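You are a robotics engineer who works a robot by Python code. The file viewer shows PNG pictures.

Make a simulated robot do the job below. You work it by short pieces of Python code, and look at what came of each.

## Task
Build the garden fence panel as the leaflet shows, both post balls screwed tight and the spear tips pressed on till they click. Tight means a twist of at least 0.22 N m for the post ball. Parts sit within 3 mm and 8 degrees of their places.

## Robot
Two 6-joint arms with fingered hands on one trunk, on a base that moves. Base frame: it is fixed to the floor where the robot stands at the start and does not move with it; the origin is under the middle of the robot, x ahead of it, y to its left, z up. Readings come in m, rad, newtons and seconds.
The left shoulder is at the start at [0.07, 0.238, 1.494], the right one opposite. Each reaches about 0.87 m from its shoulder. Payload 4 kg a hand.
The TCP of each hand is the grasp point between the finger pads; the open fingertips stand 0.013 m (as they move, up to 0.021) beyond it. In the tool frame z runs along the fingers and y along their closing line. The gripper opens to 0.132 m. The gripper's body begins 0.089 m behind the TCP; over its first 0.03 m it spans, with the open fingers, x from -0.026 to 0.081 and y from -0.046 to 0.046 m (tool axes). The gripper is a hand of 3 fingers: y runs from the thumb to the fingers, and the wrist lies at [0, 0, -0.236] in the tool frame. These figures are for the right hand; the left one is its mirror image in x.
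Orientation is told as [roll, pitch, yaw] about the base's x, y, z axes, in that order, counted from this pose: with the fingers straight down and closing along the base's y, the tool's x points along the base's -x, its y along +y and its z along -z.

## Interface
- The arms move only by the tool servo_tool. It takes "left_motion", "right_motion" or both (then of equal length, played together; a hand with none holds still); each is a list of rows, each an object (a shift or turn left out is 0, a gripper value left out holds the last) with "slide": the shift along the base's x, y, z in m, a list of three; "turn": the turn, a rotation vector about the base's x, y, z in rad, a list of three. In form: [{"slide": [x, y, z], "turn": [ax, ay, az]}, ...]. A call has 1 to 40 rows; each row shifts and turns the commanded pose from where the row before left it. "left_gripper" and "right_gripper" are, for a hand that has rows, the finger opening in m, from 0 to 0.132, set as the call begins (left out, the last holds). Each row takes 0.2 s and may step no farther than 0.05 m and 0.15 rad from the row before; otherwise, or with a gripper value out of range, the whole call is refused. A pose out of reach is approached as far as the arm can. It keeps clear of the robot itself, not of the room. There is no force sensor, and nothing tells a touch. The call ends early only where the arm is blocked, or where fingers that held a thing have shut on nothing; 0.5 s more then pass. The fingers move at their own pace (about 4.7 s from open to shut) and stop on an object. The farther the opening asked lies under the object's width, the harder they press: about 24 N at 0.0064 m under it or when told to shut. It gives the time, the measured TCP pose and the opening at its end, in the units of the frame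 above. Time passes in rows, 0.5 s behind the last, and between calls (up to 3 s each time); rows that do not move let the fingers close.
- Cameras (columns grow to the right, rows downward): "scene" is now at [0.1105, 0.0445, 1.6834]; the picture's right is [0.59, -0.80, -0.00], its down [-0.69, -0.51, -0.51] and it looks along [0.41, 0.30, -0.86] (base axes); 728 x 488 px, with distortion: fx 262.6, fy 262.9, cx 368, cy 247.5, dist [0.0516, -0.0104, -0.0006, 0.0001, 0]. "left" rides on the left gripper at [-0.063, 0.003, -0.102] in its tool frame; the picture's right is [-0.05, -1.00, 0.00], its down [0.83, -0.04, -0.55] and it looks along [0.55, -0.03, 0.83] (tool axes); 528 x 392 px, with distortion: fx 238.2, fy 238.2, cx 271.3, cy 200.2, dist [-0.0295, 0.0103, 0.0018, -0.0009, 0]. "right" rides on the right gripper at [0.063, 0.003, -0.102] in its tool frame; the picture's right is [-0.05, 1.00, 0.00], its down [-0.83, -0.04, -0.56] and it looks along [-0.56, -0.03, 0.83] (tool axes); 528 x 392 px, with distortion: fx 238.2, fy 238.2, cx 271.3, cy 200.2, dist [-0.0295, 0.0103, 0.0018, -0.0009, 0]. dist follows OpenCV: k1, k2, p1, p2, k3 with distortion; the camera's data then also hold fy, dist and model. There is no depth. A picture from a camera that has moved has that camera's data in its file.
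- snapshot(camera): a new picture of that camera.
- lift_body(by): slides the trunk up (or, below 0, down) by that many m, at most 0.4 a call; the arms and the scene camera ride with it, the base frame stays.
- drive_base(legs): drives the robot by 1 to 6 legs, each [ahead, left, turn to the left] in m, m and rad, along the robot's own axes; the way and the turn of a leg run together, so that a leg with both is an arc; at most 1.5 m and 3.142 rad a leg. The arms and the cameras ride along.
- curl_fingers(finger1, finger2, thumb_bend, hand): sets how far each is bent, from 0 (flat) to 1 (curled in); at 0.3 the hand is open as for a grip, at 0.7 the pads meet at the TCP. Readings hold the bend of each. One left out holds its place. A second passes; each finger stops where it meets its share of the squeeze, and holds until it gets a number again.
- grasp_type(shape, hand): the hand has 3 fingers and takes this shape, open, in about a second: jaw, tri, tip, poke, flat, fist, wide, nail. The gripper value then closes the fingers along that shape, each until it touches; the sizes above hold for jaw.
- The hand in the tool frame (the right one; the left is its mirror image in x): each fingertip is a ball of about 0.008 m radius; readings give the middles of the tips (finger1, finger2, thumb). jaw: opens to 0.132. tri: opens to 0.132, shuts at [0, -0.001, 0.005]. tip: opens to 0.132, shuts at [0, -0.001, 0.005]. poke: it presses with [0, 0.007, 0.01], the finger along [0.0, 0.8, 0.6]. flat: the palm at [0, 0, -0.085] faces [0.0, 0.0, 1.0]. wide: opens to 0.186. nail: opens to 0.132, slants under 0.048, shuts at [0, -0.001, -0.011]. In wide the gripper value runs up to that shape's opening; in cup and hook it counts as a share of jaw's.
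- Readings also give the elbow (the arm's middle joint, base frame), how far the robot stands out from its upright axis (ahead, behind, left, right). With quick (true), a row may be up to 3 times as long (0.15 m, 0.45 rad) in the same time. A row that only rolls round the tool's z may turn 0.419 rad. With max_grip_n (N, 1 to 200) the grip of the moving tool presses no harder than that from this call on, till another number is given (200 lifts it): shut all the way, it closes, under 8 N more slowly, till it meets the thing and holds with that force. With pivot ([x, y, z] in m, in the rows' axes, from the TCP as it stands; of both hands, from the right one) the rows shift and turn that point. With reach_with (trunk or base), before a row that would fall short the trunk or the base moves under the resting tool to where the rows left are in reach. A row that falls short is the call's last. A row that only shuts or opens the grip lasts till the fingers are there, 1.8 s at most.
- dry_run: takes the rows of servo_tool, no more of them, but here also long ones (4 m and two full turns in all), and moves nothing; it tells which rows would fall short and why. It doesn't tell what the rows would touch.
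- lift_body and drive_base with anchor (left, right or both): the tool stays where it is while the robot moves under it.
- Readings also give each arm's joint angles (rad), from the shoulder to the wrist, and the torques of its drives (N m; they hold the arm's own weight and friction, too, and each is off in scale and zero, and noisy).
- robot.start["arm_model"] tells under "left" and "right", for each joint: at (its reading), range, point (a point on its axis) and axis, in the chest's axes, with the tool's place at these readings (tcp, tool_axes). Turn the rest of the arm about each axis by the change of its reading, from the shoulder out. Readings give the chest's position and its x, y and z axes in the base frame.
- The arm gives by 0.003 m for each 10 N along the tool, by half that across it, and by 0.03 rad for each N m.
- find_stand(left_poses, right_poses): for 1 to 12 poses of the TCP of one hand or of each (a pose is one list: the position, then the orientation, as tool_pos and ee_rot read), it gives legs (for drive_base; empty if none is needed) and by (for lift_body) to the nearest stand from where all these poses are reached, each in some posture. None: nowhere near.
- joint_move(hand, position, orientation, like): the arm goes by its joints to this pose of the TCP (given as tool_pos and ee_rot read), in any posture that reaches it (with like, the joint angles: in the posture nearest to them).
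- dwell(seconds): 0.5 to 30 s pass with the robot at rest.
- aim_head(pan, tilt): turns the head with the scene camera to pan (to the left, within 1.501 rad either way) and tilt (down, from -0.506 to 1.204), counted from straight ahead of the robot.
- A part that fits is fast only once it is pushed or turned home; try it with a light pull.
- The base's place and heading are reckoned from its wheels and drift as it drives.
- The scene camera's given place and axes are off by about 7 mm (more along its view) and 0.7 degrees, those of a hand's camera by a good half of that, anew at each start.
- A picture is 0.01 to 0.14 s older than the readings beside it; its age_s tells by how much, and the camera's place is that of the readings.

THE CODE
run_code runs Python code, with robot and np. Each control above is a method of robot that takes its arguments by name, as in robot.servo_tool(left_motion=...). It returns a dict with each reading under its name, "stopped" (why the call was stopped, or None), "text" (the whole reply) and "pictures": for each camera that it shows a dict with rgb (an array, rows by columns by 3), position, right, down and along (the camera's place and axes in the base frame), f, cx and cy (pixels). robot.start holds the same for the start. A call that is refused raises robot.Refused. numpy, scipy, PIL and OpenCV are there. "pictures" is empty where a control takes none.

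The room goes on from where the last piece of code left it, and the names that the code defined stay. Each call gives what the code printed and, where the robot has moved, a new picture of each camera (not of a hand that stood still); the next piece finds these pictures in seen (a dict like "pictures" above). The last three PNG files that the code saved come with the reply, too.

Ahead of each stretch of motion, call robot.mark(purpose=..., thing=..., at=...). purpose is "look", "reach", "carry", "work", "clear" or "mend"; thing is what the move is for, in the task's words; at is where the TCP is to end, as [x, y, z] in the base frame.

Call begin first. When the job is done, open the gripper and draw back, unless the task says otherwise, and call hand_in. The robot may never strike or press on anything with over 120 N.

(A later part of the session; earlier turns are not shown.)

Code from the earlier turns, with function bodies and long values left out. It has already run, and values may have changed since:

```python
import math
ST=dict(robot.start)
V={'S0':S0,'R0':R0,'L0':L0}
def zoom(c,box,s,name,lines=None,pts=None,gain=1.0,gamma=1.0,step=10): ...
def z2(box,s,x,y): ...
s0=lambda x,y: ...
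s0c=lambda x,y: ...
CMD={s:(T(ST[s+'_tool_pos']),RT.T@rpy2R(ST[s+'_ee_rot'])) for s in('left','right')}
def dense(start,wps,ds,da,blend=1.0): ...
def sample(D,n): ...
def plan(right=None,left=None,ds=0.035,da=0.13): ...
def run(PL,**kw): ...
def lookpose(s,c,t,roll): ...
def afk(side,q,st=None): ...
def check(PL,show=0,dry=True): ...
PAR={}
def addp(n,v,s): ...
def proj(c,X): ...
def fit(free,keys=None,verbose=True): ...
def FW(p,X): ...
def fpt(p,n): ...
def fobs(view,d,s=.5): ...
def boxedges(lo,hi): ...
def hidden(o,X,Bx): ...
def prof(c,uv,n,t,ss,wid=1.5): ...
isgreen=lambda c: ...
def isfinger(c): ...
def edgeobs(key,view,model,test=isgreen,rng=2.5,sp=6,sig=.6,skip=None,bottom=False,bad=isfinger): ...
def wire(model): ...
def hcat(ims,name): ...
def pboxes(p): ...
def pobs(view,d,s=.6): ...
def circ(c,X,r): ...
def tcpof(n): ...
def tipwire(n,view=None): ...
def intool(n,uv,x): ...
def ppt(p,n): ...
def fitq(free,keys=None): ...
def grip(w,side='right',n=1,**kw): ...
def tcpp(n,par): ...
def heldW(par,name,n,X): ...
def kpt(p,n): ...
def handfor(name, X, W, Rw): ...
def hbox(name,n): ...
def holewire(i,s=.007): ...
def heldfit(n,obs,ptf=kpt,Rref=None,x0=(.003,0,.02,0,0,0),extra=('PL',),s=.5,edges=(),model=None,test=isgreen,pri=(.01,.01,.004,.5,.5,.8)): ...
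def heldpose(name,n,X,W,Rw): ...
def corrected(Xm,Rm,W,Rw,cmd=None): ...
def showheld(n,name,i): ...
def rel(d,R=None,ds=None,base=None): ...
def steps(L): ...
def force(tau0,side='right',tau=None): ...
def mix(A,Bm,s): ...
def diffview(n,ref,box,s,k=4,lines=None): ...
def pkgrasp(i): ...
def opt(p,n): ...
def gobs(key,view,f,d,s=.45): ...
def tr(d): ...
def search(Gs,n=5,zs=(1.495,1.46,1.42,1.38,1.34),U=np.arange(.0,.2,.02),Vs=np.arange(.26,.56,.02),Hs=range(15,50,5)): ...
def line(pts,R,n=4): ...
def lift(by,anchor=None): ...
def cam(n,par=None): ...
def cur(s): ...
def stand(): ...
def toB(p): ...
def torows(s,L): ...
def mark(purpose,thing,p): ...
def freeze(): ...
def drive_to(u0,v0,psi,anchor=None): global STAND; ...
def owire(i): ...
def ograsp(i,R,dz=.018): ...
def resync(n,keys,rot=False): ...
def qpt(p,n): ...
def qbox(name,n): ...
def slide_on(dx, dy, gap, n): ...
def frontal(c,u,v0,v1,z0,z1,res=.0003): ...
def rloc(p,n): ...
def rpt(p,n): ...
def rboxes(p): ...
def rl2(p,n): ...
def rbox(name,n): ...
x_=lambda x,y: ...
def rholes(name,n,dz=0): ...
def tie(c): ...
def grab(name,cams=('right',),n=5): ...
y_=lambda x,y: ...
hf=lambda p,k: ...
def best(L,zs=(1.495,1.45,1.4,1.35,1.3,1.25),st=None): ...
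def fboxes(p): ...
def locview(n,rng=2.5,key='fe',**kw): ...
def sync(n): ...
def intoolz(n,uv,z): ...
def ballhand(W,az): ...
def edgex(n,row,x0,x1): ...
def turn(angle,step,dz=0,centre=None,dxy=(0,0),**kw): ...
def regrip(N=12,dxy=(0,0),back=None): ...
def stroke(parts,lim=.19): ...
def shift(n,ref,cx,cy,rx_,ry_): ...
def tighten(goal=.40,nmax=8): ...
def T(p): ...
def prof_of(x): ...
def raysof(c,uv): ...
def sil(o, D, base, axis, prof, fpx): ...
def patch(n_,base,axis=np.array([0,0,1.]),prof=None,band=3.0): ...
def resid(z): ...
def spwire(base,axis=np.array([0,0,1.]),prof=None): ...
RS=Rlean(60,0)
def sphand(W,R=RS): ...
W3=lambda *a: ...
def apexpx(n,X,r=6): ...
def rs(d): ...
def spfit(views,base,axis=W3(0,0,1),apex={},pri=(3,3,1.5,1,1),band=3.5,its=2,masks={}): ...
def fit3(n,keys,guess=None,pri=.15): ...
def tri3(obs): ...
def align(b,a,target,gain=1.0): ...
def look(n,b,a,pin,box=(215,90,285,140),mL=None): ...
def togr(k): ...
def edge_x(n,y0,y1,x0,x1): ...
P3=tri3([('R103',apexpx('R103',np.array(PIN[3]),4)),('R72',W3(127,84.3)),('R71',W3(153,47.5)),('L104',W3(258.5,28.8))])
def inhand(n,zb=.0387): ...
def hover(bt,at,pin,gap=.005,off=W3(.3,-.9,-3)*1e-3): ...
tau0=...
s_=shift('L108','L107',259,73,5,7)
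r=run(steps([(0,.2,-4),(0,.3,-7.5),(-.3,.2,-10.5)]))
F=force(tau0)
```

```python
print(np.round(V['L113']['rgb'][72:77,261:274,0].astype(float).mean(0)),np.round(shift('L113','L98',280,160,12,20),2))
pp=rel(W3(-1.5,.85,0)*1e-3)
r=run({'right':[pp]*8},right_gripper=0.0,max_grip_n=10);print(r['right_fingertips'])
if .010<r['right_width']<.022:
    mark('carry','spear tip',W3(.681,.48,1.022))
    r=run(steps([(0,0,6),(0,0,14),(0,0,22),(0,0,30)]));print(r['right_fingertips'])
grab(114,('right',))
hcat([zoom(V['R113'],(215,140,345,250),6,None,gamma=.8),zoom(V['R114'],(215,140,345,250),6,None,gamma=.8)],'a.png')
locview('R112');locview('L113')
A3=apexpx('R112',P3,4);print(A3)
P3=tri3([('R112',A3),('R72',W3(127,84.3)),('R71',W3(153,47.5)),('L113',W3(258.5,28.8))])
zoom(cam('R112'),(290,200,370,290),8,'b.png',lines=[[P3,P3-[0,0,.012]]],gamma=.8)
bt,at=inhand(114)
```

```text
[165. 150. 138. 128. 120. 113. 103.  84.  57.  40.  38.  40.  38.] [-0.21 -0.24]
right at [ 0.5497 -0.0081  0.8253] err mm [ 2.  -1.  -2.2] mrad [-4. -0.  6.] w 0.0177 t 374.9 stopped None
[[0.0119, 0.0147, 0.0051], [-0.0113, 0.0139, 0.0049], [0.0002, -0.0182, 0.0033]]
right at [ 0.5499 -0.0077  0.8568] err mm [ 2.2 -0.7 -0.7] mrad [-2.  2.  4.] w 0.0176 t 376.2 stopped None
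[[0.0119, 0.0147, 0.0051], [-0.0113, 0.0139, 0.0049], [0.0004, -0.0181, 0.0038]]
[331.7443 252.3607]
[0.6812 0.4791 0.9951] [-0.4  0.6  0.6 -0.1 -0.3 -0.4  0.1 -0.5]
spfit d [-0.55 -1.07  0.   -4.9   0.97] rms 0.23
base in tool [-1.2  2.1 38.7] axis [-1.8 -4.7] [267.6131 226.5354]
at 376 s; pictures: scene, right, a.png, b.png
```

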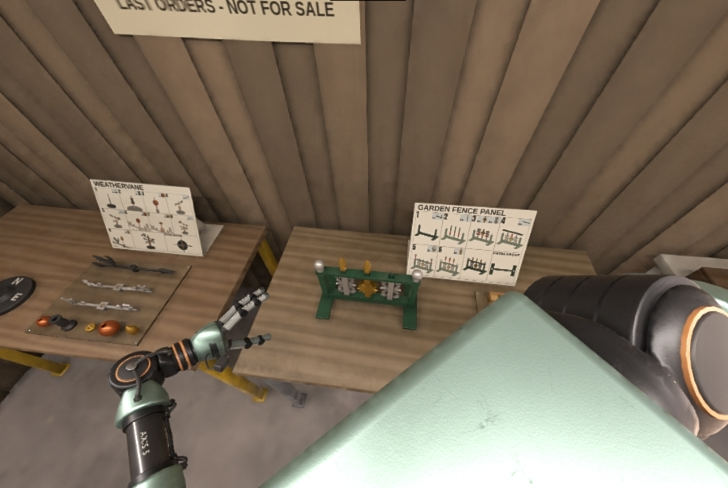

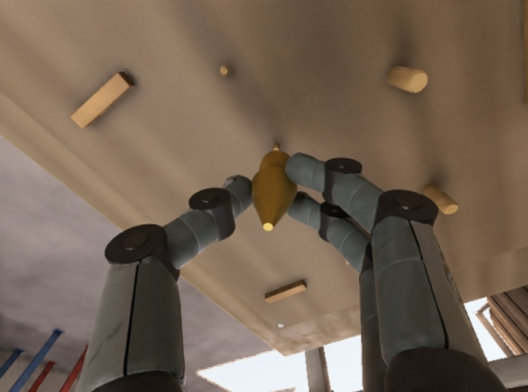

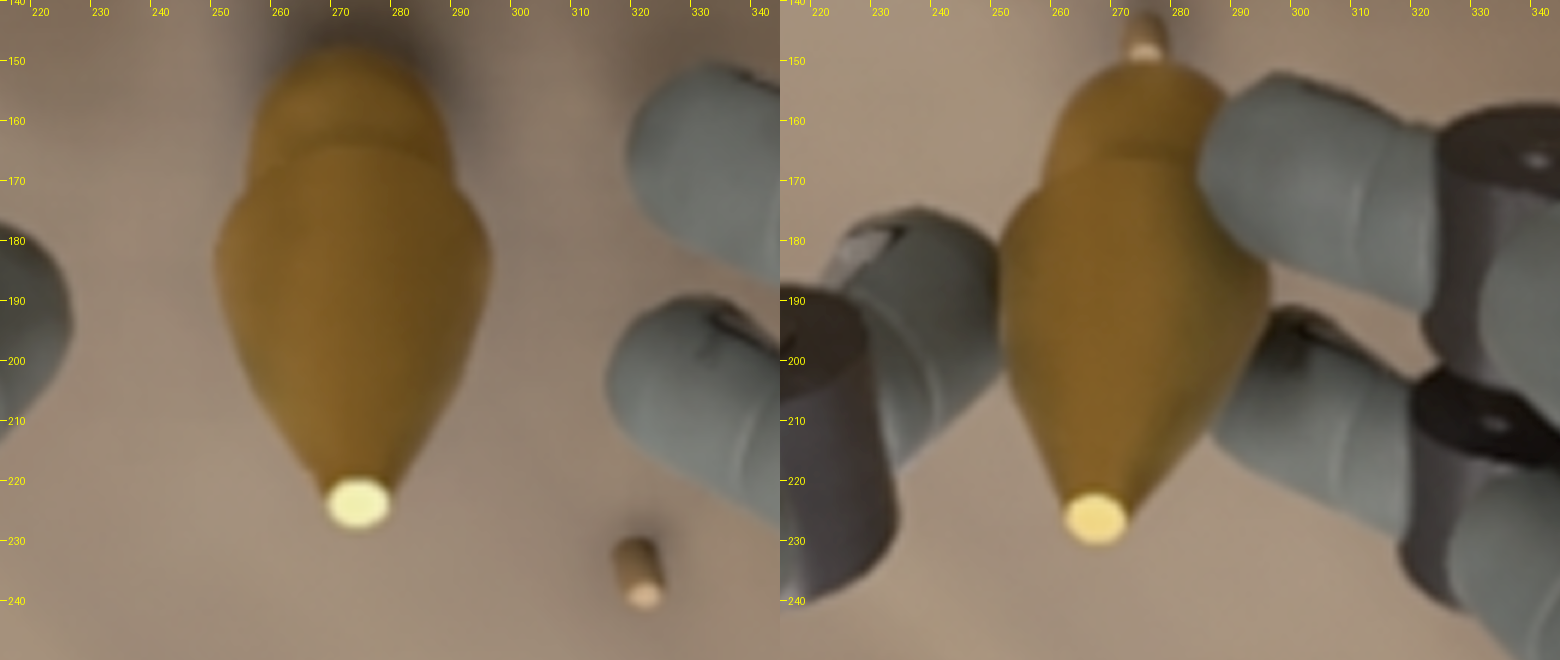

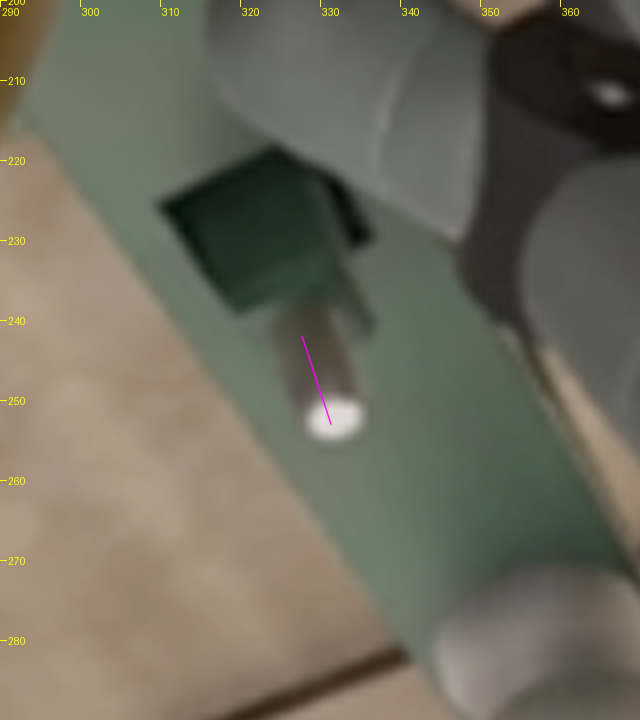

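```python
bt,at=inhand(114,.0378);h,Rh=hover(bt,at,W3(.6814,.479,.9957),gap=.005,off=W3(1.0,-.4,-2.3)*1e-3);print(h)
PL=plan(right=[(W3(.556,.12,.868),RS),(W3(.563,.21,.897),RS),(W3(.575,.33,.97),Rh),(W3(.602,.42,1.022),Rh),(W3(.648,.465,1.05),Rh),(h+[-.005,-.003,.008],Rh,.025),(h,Rh,.012)],ds=.04)
if check(PL):
    r=run(PL);print(r['right_fingertips']);tau0=np.array(r['right_joint torques']);print(tau0)
    grab(115,('right','left'),n=8);sync('R115');locview('L115');locview('R115')
    bt,at=inhand(115,.0378)
    pt,Rt=tcpof('R115');print('by right cam vs pin',np.round((pt+Rt@bt-P3)*1e3,1),np.round(np.degrees(Rt@at)[:2],1))
    b,a=look(115,pt+Rt@bt,Rt@at,P3,box=(215,2,285,52))
```

```text
spfit d [-0.36 -0.75  0.   -4.66  1.29] rms 0.23
base in tool [-0.8  2.1 37.8] axis [-1.4 -4.7] [267.6131 226.5354]
[0.6822 0.4804 1.0408]
right 17 rows; margins [0.2  0.6  0.29 0.55 1.3  0.09 1.49] min|j6| 0.52 step 0.23 end [ 0.22  0.43  0.    1.63  0.51 -1.89  1.29]
right at [0.6834 0.4783 1.0393] err mm [ 1.2 -2.1 -1.5] mrad [-1.  2.  4.] w 0.0176 t 379.9 stopped None
[[0.0119, 0.0147, 0.0051], [-0.0113, 0.0139, 0.0049], [0.0004, -0.0181, 0.0038]]
[ 9.16  6.26 -0.6   5.22  0.07  0.01  0.05]
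cam [ 1.9 -0.6 -2.4] read [ 1.2 -2.1 -1.5]
spfit d [-0.48 -1.16  0.    0.22  0.47] rms 0.4
base in tool [-1.2  2.2 37.8] axis [-1.  -4.9] [267.5086 226.5579]
by right cam vs pin [ 0.2 -1.7  5.8] [0.2 0.5]
spfit d [0.72 0.73 1.85 0.33 0.59] rms 0.41
[0.6821 0.4782 1.0028] tilt [0.5 1.1] tool [-0.3  2.3 35.9] [0.3 4.9] vs pin [ 0.9 -0.9  7.7] apex px [267.5086 226.5579]
at 380 s; pictures: scene, right, a.png, b.png
```

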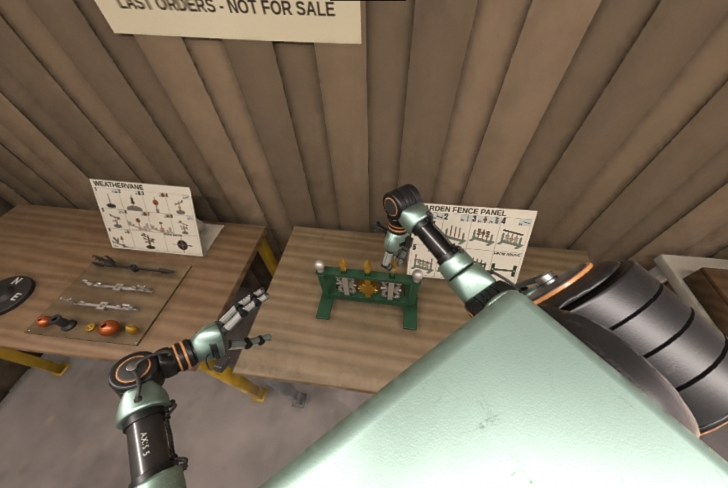

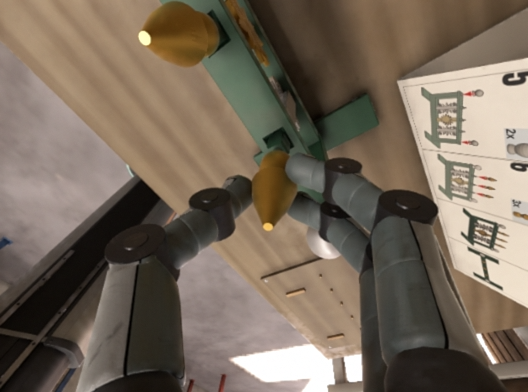

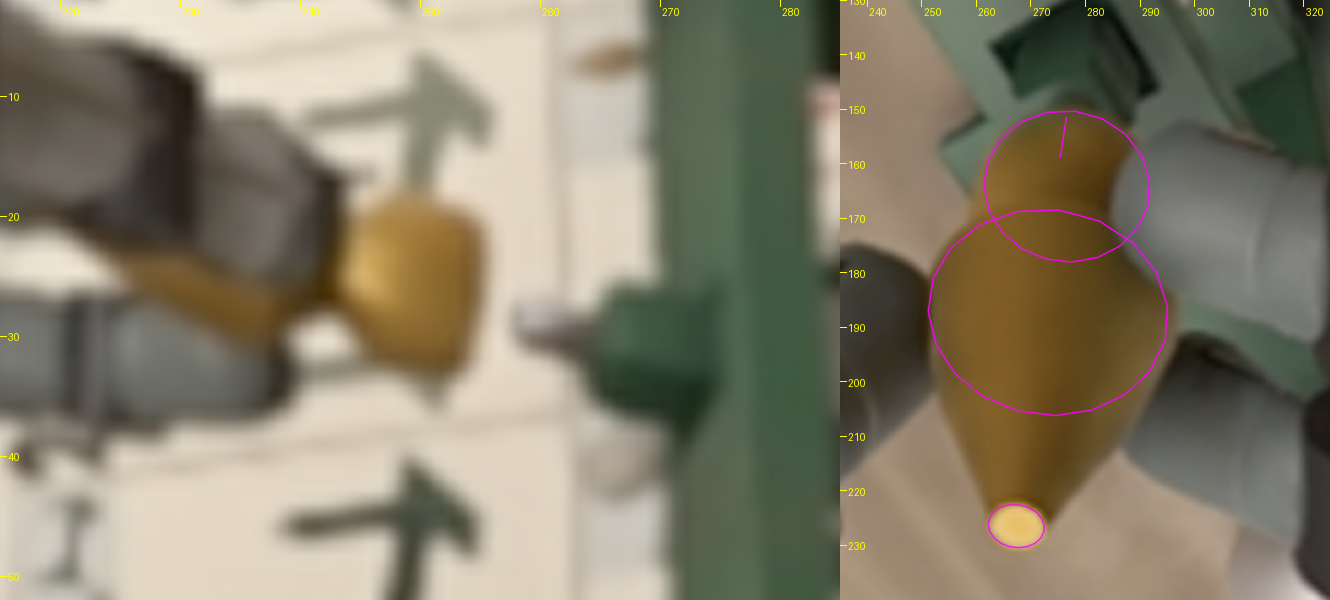

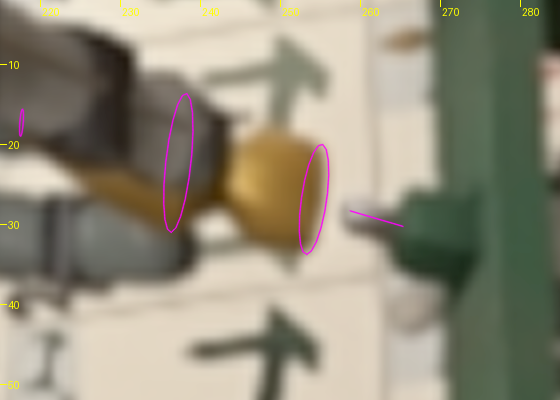

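```python
LASTR='R115'
tg=align(b,a,b+W3(-.6,1.3,-3.5)*1e-3,gain=.6)
r=run({'right':[tg,(tg[0]-[0,0,.0035],tg[1]),(tg[0]-[0,0,.0065],tg[1]),(tg[0]-[0,0,.0098],tg[1])]});print(force(tau0),r['right_fingertips'])
grab(116,('right','left'),n=8);sync('R116');locview('L116');locview('R116')
hcat([zoom(cam('L116'),(215,2,285,52),12,None,gamma=.8),zoom(cam('R116'),(235,130,325,240),600/110,None,gamma=.8,lines=[[P3,P3-[0,0,.012]]])],'a.png')
pt,Rt=tcpof('R116');print(apexpx('R116',pt+Rt@W3(-.002,-.002,-.022),9))
```

```text
right at [0.6838 0.4813 1.0272] err mm [ 2.5  0.  -0.3] mrad [-1. -1.  7.] w 0.0178 t 381.0 stopped None
[-0.4  0.   3.4] [[0.0119, 0.0147, 0.0051], [-0.0113, 0.0139, 0.0049], [0.0001, -0.0184, 0.0032]]
cam [ 1.9  1.1 -0.3] read [ 2.5  0.  -0.3]
[264.8615 225.3421]
at 381 s; pictures: scene, right, a.png
```

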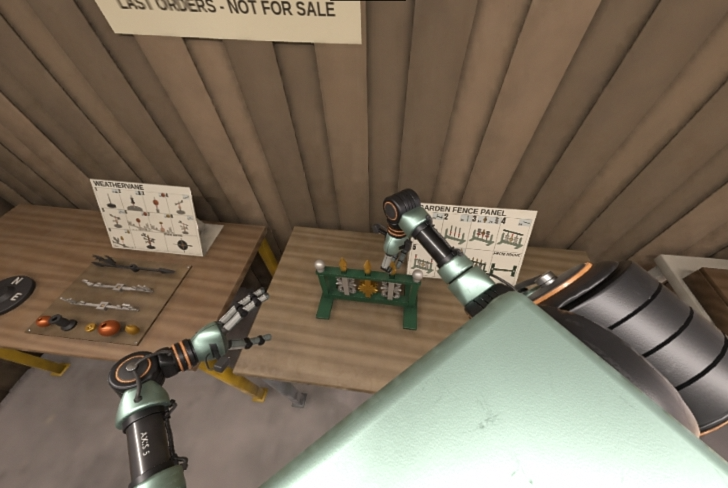

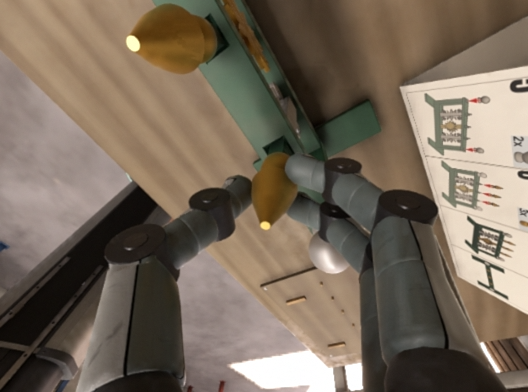

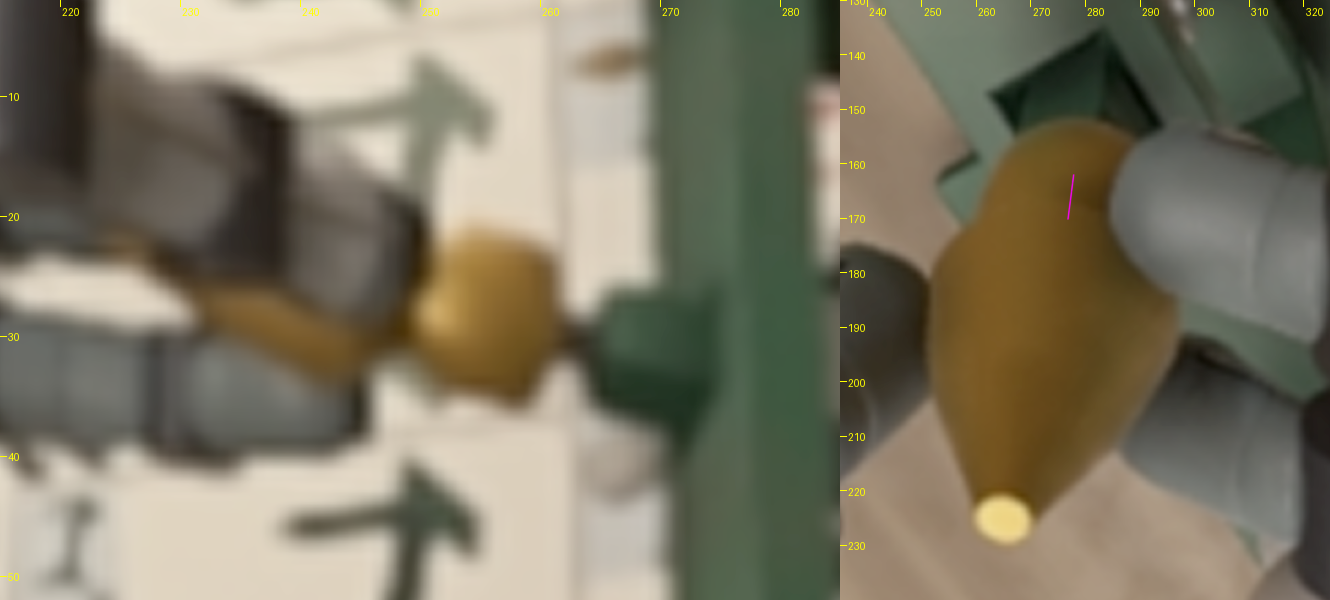

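```python
mark('work','spear tip',CMD['right'][0]-[0,0,.01])
r=run(steps([(0,0,-2),(-.2,0,-5),(-.5,-.1,-8.5),(-.9,-.2,-12)]),right_gripper=0.0,max_grip_n=20);F=force(tau0);print(F,r['right_fingertips'])
grab(117,('right','left'),n=8);pt,Rt=tcpof('R117');A=apexpx('R117',pt+Rt@W3(-.002,-.003,-.022),9);print(A)
if F[2]<13 and r['right_width']>.012 and np.linalg.norm(A-[266,226])<6:
    r=run(steps([(-1,-.3,-4),(-2,-.6,-8),(-3,-.9,-12)]));F=force(tau0);print(F,r['right_fingertips'])
grab(118,('right','left'),n=8);sync('R118')
for n_,y0 in [('L116',28),('L117',29),('L118',29)]:
    print(n_,np.round(V[n_]['rgb'][y0:y0+5,259:272,0].astype(float).mean(0)),np.round(shift(n_,'L98',280,160,12,20),2))
hcat([zoom(V[n_],(232,12,282,47),10,None,gamma=.8,step=5) for n_ in ['L116','L117','L118']],'a.png')
hcat([zoom(V[n_],(235,130,325,240),5,None,gamma=.8) for n_ in ['R116','R117','R118']],'b.png')
```

```text
right at [0.6805 0.4837 1.0197] err mm [0.1 2.6 4.2] mrad [2. 0. 7.] w 0.0177 t 382.2 stopped None
[-3.7  1.  13. ] [[0.0121, 0.0128, 0.0035], [-0.0122, 0.0118, 0.0044], [0.0002, -0.0162, 0.0023]]
[262.6971 229.2325]
cam [1.2 2.7 4.9] read [0.1 2.6 4.2]
L116 [90. 86. 82. 78. 75. 68. 55. 51. 51. 46. 43. 41. 38.] [-0.19 -0.23]
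L117 [98. 93. 89. 84. 77. 62. 46. 44. 44. 40. 39. 38. 36.] [-0.13 -0.28]
L118 [103.  98.  93.  88.  81.  66.  49.  47.  48.  43.  41.  40.  38.] [-0.13 -0.27]
at 382 s; pictures: scene, right, a.png, b.png
```

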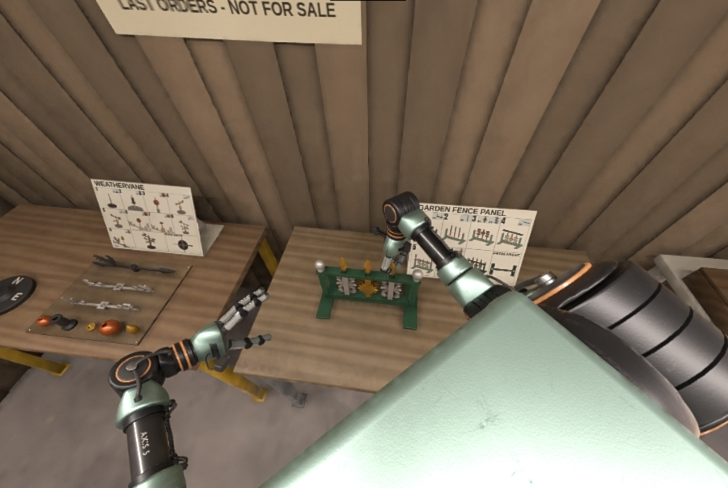

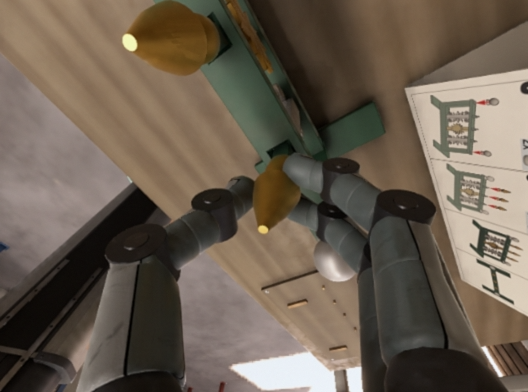

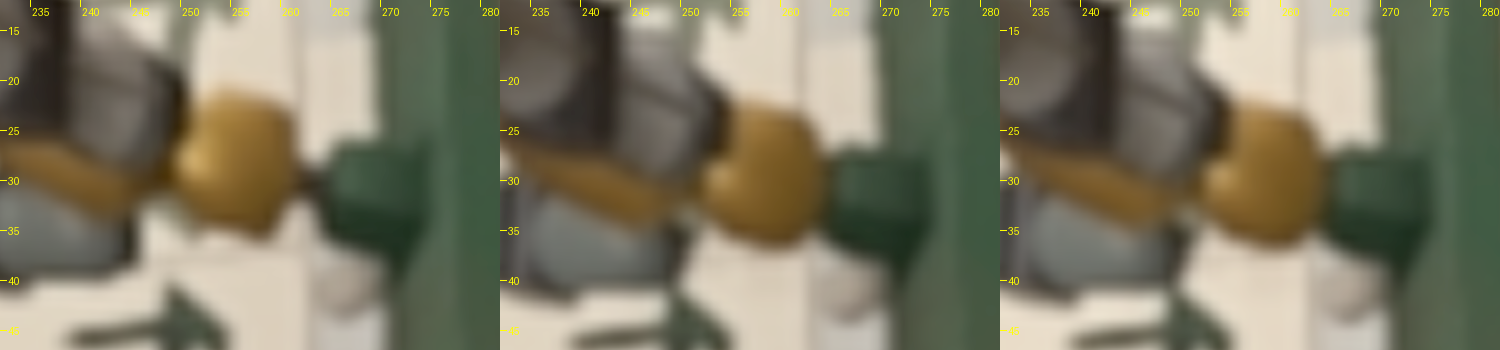

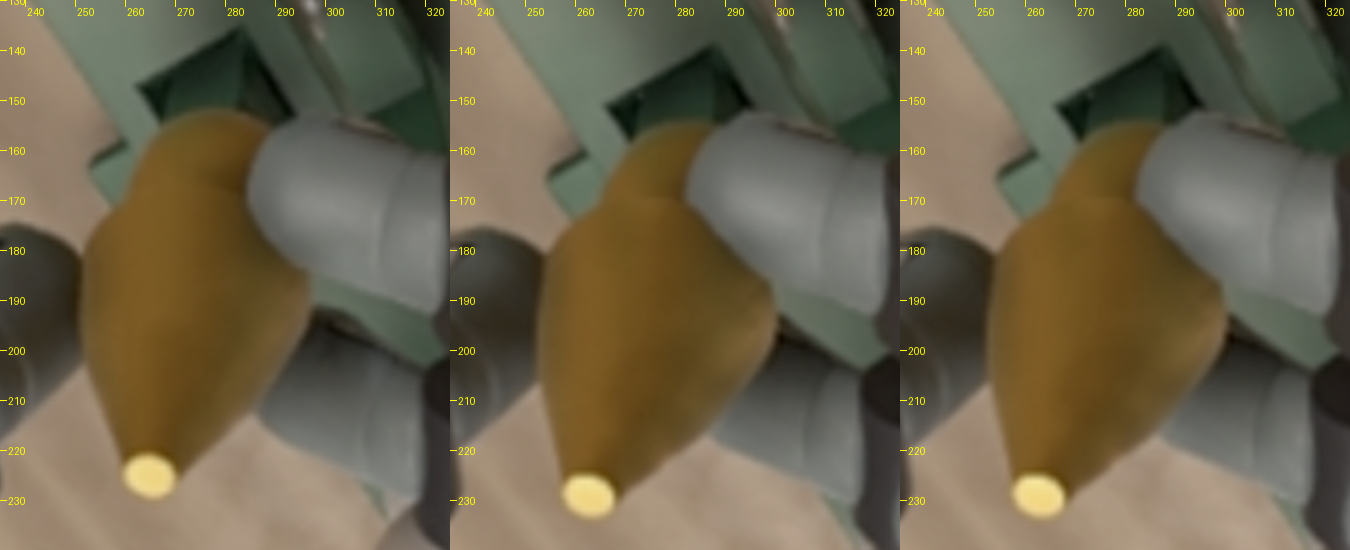

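```python
locview('L118');locview('R118');pt,Rt=tcpof('R118')
mR=lambda x,y:(x<281)&(y<178)|(y>207)&(y<224)&(x<283)
a0=Rt@W3(-.01,-.15,-1);a0/=np.linalg.norm(a0)
b,a=look(118,pt+Rt@W3(-.001,.0045,.033),a0,P3,box=(215,2,285,52))
print('hand z axis lean',np.round(np.degrees(-Rt[:2,2]),1),pt)
for f in ST['right_fingertips']:
    X=pt+Rt@np.array(f)-b;print('h',round(X@a*1e3,1),'r',round(np.linalg.norm(X-a*(X@a))*1e3,1))
print(ST['right_joint torques'],tau0)
```

```text
spfit d [ 0.94 -1.25  3.48  1.78  5.15] rms 0.53
[0.6831 0.4798 0.9909] tilt [-1.6  7. ] tool [-1.7  5.6 29.4] [-4.8  9.4] vs pin [ 1.8  0.7 -4.2] apex px [262.6966 229.2336]
hand z axis lean [ 4.3 -1.8] [0.6812 0.4831 1.0207]
h 25.4 r 16.3
h 22.7 r 16.1
h 30.4 r 17.1
[5.8, 6.01, -0.17, 1.22, -0.91, 0.55, 0.02] [ 9.16  6.26 -0.6   5.22  0.07  0.01  0.05]
at 382 s; pictures: a.png, b.png
```

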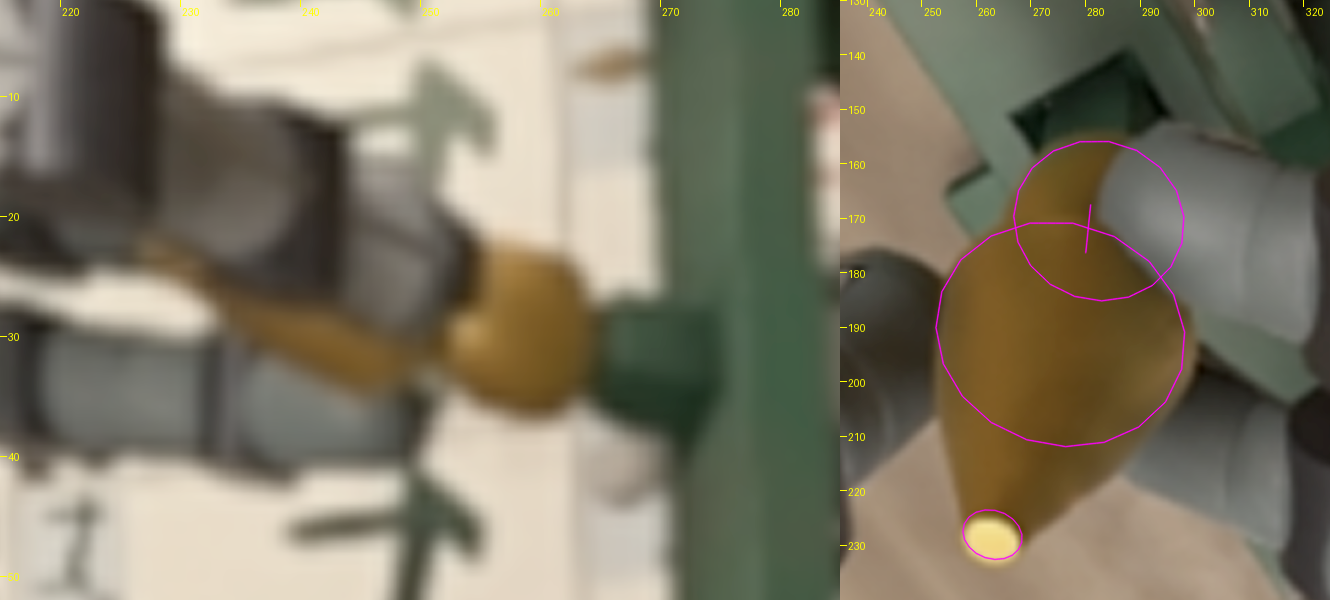

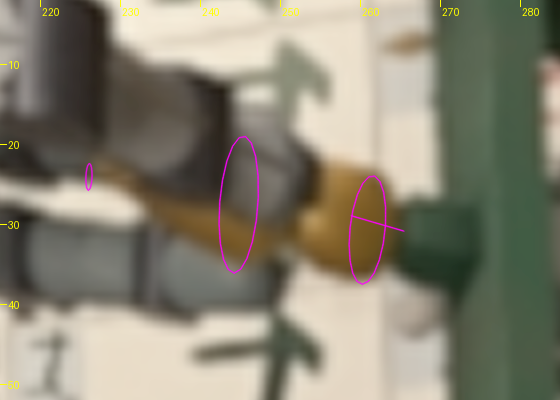

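```python
mark('mend','spear tip',W3(.681,.48,1.027))
r=run(steps([(0,0,3.5),(0,0,6.5)]));F=force(tau0);print(F,r['right_fingertips'],r['right_joint torques'])
grab(119,('right','left'),n=8);sync('R119')
for n_,y0 in [('L118',29),('L119',29)]:
    print(n_,np.round(V[n_]['rgb'][y0:y0+5,259:272,0].astype(float).mean(0)),np.round(shift(n_,'L98',280,160,12,20),2))
hcat([zoom(V[n_],(222,12,282,47),10,None,gamma=.8,step=5) for n_ in ['L118','L119']],'a.png')
hcat([zoom(V[n_],(235,130,325,240),5,None,gamma=.8) for n_ in ['R118','R119']],'b.png')
```

```text
right at [0.6803 0.482  1.02  ] err mm [-0.2  0.9 -2. ] mrad [3. 4. 7.] w 0.0172 t 382.8 stopped None
[-2.4  1.8  1.8] [[0.0117, 0.0141, 0.005], [-0.0123, 0.0125, 0.0044], [0.0002, -0.0162, 0.0023]] [8.36, 8.15, -0.17, 4.61, -0.58, 0.18, 0.06]
cam [ 1.1  2.2 -0.1] read [-0.2  0.9 -2. ]
L118 [103.  98.  93.  88.  81.  66.  49.  47.  48.  43.  41.  40.  38.] [-0.13 -0.27]
L119 [103.  99.  95.  90.  82.  62.  44.  41.  41.  38.  37.  37.  36.] [-0.21 -0.85]
at 383 s; pictures: scene, a.png, b.png
```

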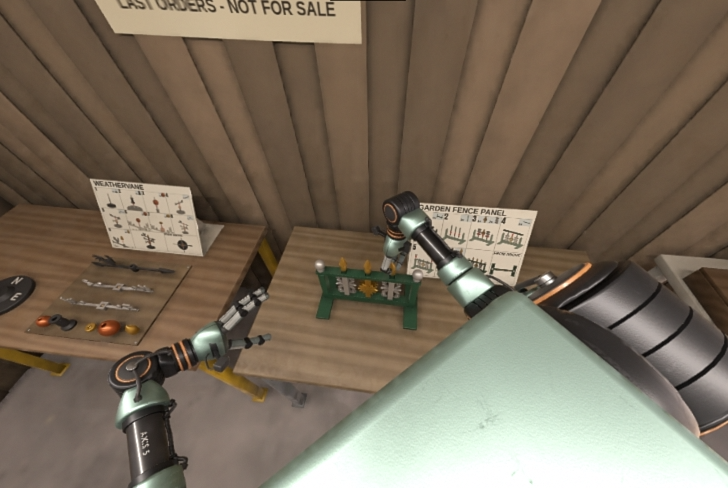

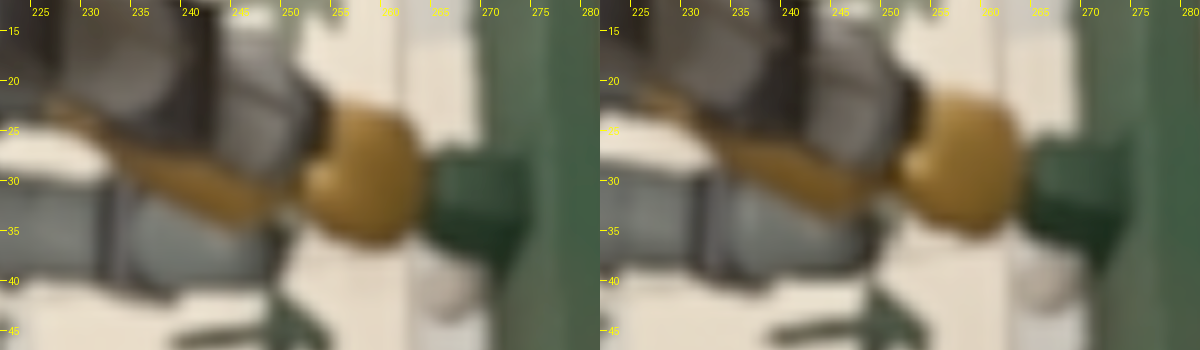

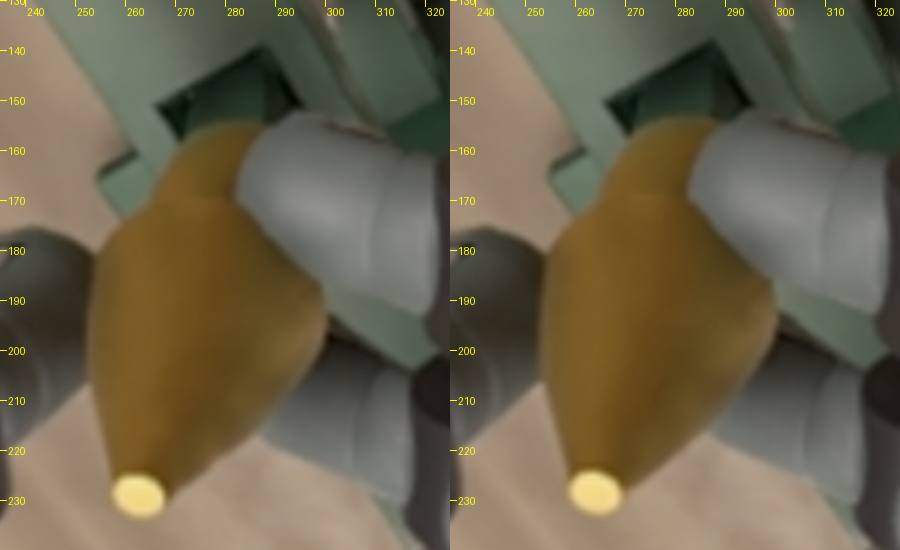

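```python
r=grip(0.030);print(force(tau0))
grab(120,('right','left'),n=8);sync('R120');locview('L120');locview('R120');pt,Rt=tcpof('R120')
print(np.round(V['L120']['rgb'][28:33,259:272,0].astype(float).mean(0)))
mR=lambda x,y:(x<292)&(y<178)|(y>207)&(y<224)&(x<288)
b,a=look(120,P3-[0,0,.007],W3(-.02,.02,1),P3,box=(215,2,285,52));print(pt-CMD['right'][0])
```

```text
right at [0.6817 0.4801 1.0199] err mm [ 1.3 -1.  -2.1] mrad [ 0. -0.  4.] w 0.0307 t 383.9 stopped None
[[0.0114, 0.0232, 0.0047], [-0.012, 0.0233, 0.0049], [-0.0003, -0.0234, 0.0046]]
[0.4 0.  0.3]
cam [ 1.4  0.3 -1.6] read [ 1.3 -1.  -2.1]
[104.  99.  94.  89.  81.  65.  48.  44.  45.  42.  40.  39.  38.]
spfit d [1.1  0.46 2.5  0.91 1.04] rms 0.47
[0.6823 0.4796 0.9906] tilt [-0.2  2.2] tool [-0.2  3.2 30.1] [-1.   5.9] vs pin [ 1.1  0.5 -4.5] apex px [266.5563 233.2844]
[ 0.0015 -0.0006 -0.0012]
at 384 s; pictures: scene, right, a.png, b.png
```

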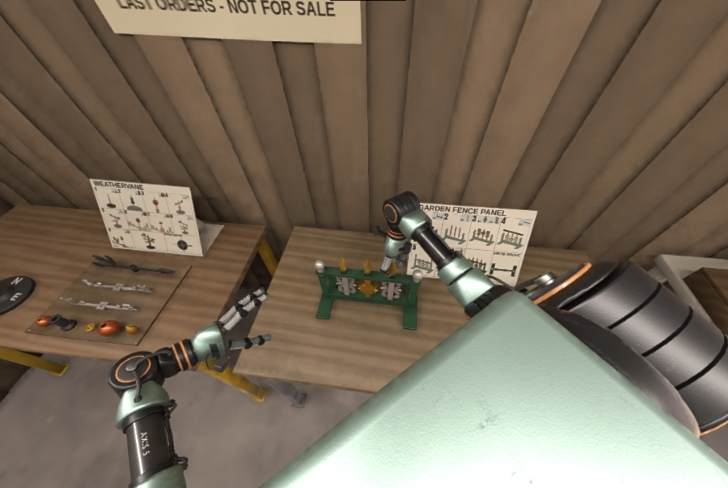

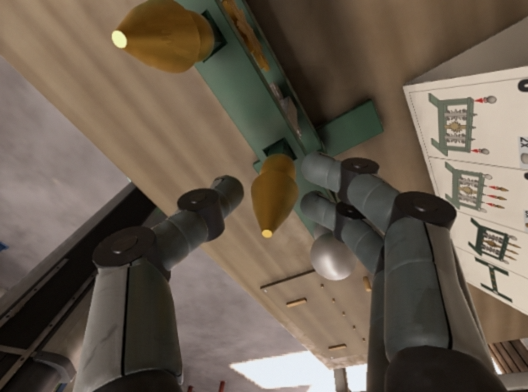

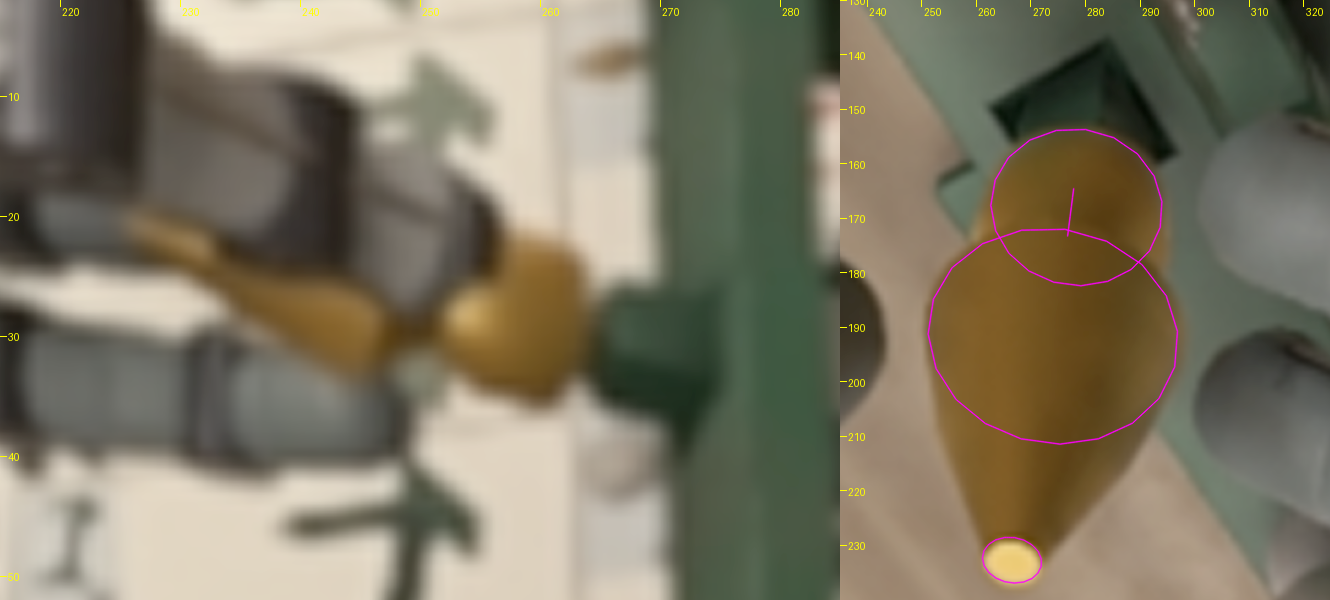

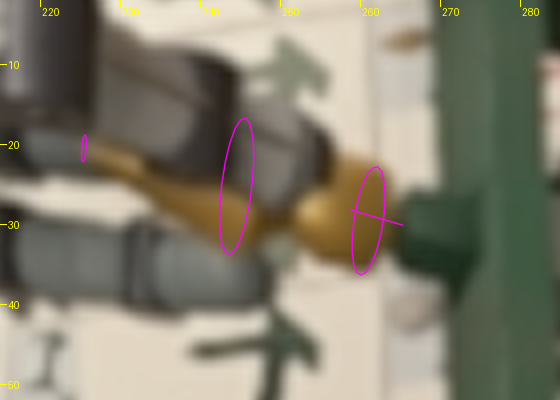

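```python
A=apexpx('R120',b+a*.0605,9)
b,a=spfit(['R120'],pt+Rt@W3(-.001,.003,.0325),W3(0,0,1),apex={'R120':A},pri=(5,5,.05,5,5),masks={'R120':mR});print(b,np.degrees(a[:2]))
c_=b+a*.034;off=pt-CMD['right'][0]
tp=c_-RS@W3(0,.0022,.0045)-off;print(tp,tp-CMD['right'][0])
PL=plan(right=[(tp,RS)],ds=.006,da=.06)
if check(PL):
    r=run(PL);tau0=np.array(r['right_joint torques'])
    grab(121,('right','left'),n=8);sync('R121');pt,Rt=tcpof('R121');print(apexpx('R121',pt+Rt@W3(0,.002,-.022),9))
    hcat([zoom(V[n_],(215,140,345,250),4,None,gamma=.8) for n_ in ['R88','R104','R121']],'a.png')
    zoom(V['L121'],(215,2,285,52),10,'b.png',gamma=.8)
```

```text
spfit d [ 0.14 -0.23  0.   -1.09  1.1 ] rms 0.36
[0.6817 0.4788 0.9882] [-1.0938  1.1035]
[0.6776 0.4812 1.0279] [-0.0028  0.0001  0.0059]
Traceback (most recent call last):
  File "code8", line 25, in sol
    return aik(side,Q@(np.array(p)-[u0,v0,zc]),Q@R,flip)
  File "code14", line 4, in aik
    q,m=_aik(side,p,R,flip);m[1]=min(m[1],q[1]+0.17+max(0,q[0]-.35)*.3);return q,m
        ~~~~^^^^^^^^^^^^^^^
  File "code8", line 13, in aik
    e=np.array([.03,0,-.3205])+ry(-q4)@np.array([-.03,0,-.3155])
                               ~~^^^^^
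  File "code8", line 5, in ry
    def ry(a):c,s=math.cos(a),math.sin(a);return np.array([[c,0,s],[0,1,0],[-s,0,c]])
                  ~~~~~~~~^^^
TypeError: only length-1 arrays can be converted to Python scalars
at 384 s; pictures: none, as the robot has not moved
```

```python
off=math.atan2(.03,.3205)+math.atan2(.03,.3155)
tp=tp+W3(.4,-.4,.3)*1e-3
PL=plan(right=[(tp,RS)],ds=.006,da=.06)
if check(PL):
    r=run(PL);tau0=np.array(r['right_joint torques'])
    grab(121,('right','left'),n=8);sync('R121');pt,Rt=tcpof('R121');print(apexpx('R121',pt+Rt@W3(0,.002,-.022),9))
    hcat([zoom(V[n_],(215,140,345,250),4,None,gamma=.8) for n_ in ['R88','R104','R121']],'a.png')
    zoom(V['L121'],(215,2,285,52),10,'b.png',gamma=.8)
```

```text
right 3 rows; margins [1.31 0.56 1.19 0.82 2.38 0.17 1.71] min|j6| 1.83 step 0.05 end [ 0.16  0.39  0.    1.69  0.4  -1.84  1.29]
right at [0.6789 0.48   1.0269] err mm [ 0.8 -0.8 -1.3] mrad [0. 2. 6.] w 0.0305 t 385.5 stopped None
cam [ 0.7  0.4 -2.3] read [ 0.8 -0.8 -1.3]
[277.5757 218.9452]
at 386 s; pictures: scene, right, a.png, b.png
```

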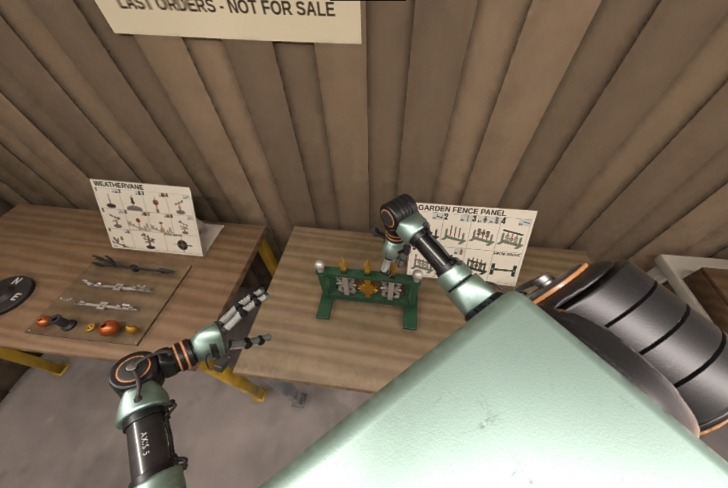

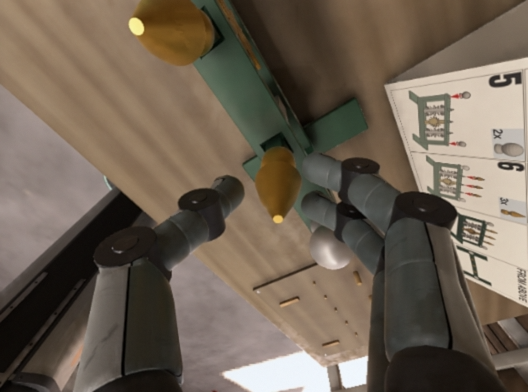

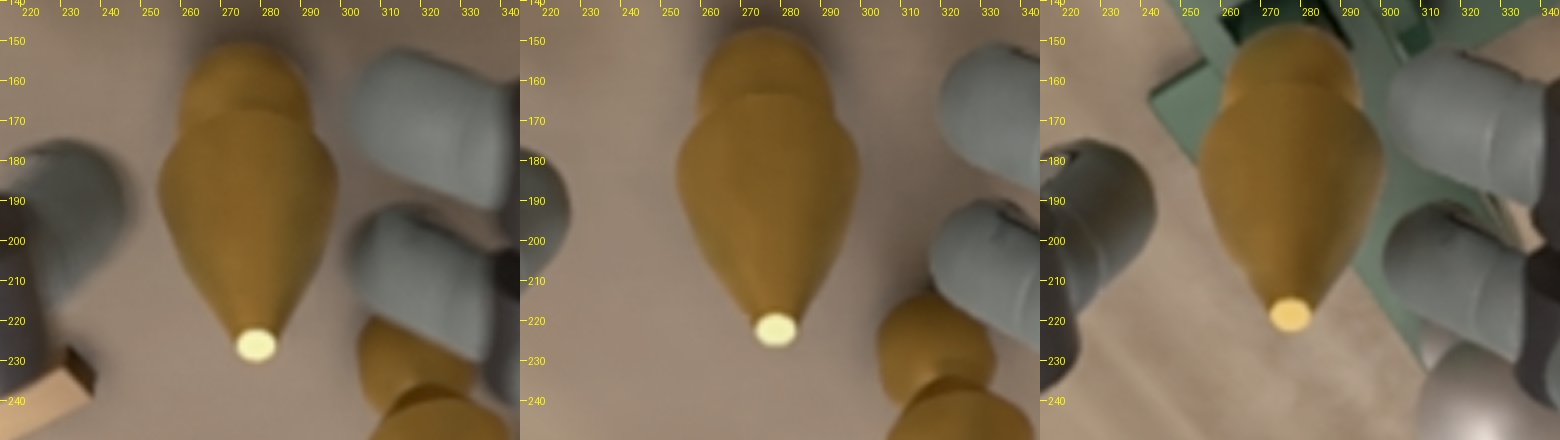

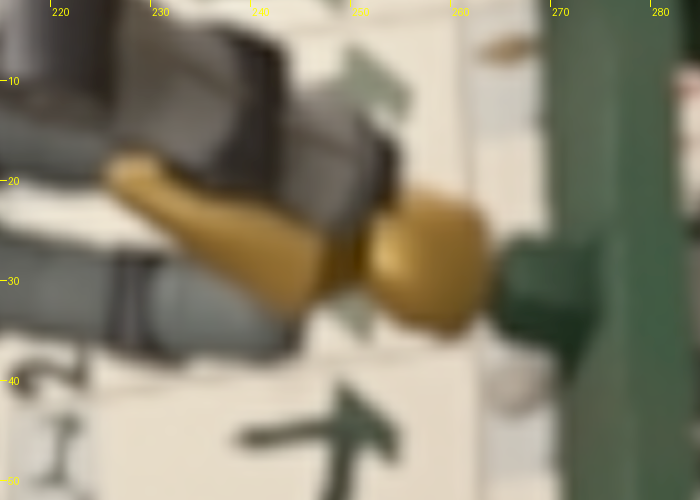

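```python
pp=rel(W3(1.1,1.6,.6)*1e-3)
r=run({'right':[pp]*5},right_gripper=0.0,max_grip_n=14);print(r['right_fingertips'],force(tau0))
grab(122,('right','left'),n=8);sync('R122');pt,Rt=tcpof('R122');print(apexpx('R122',pt+Rt@W3(0,.002,-.022),9))
hcat([zoom(V[n_],(215,140,345,250),4,None,gamma=.8) for n_ in ['R95','R108','R122']],'a.png')
zoom(V['L122'],(215,2,285,52),10,'b.png',gamma=.8)
```

```text
right at [0.6793 0.4818 1.0268] err mm [ 0.1 -0.6 -2. ] mrad [0. 2. 6.] w 0.0151 t 387.0 stopped None
[[0.0126, 0.0161, 0.005], [-0.0121, 0.0159, 0.0052], [0.0001, -0.015, 0.004]] [0.3 0.1 0.8]
cam [ 1.9 -0.3 -0. ] read [ 0.1 -0.6 -2. ]
[278.2795 221.4091]
at 387 s; pictures: scene, right, a.png, b.png
```

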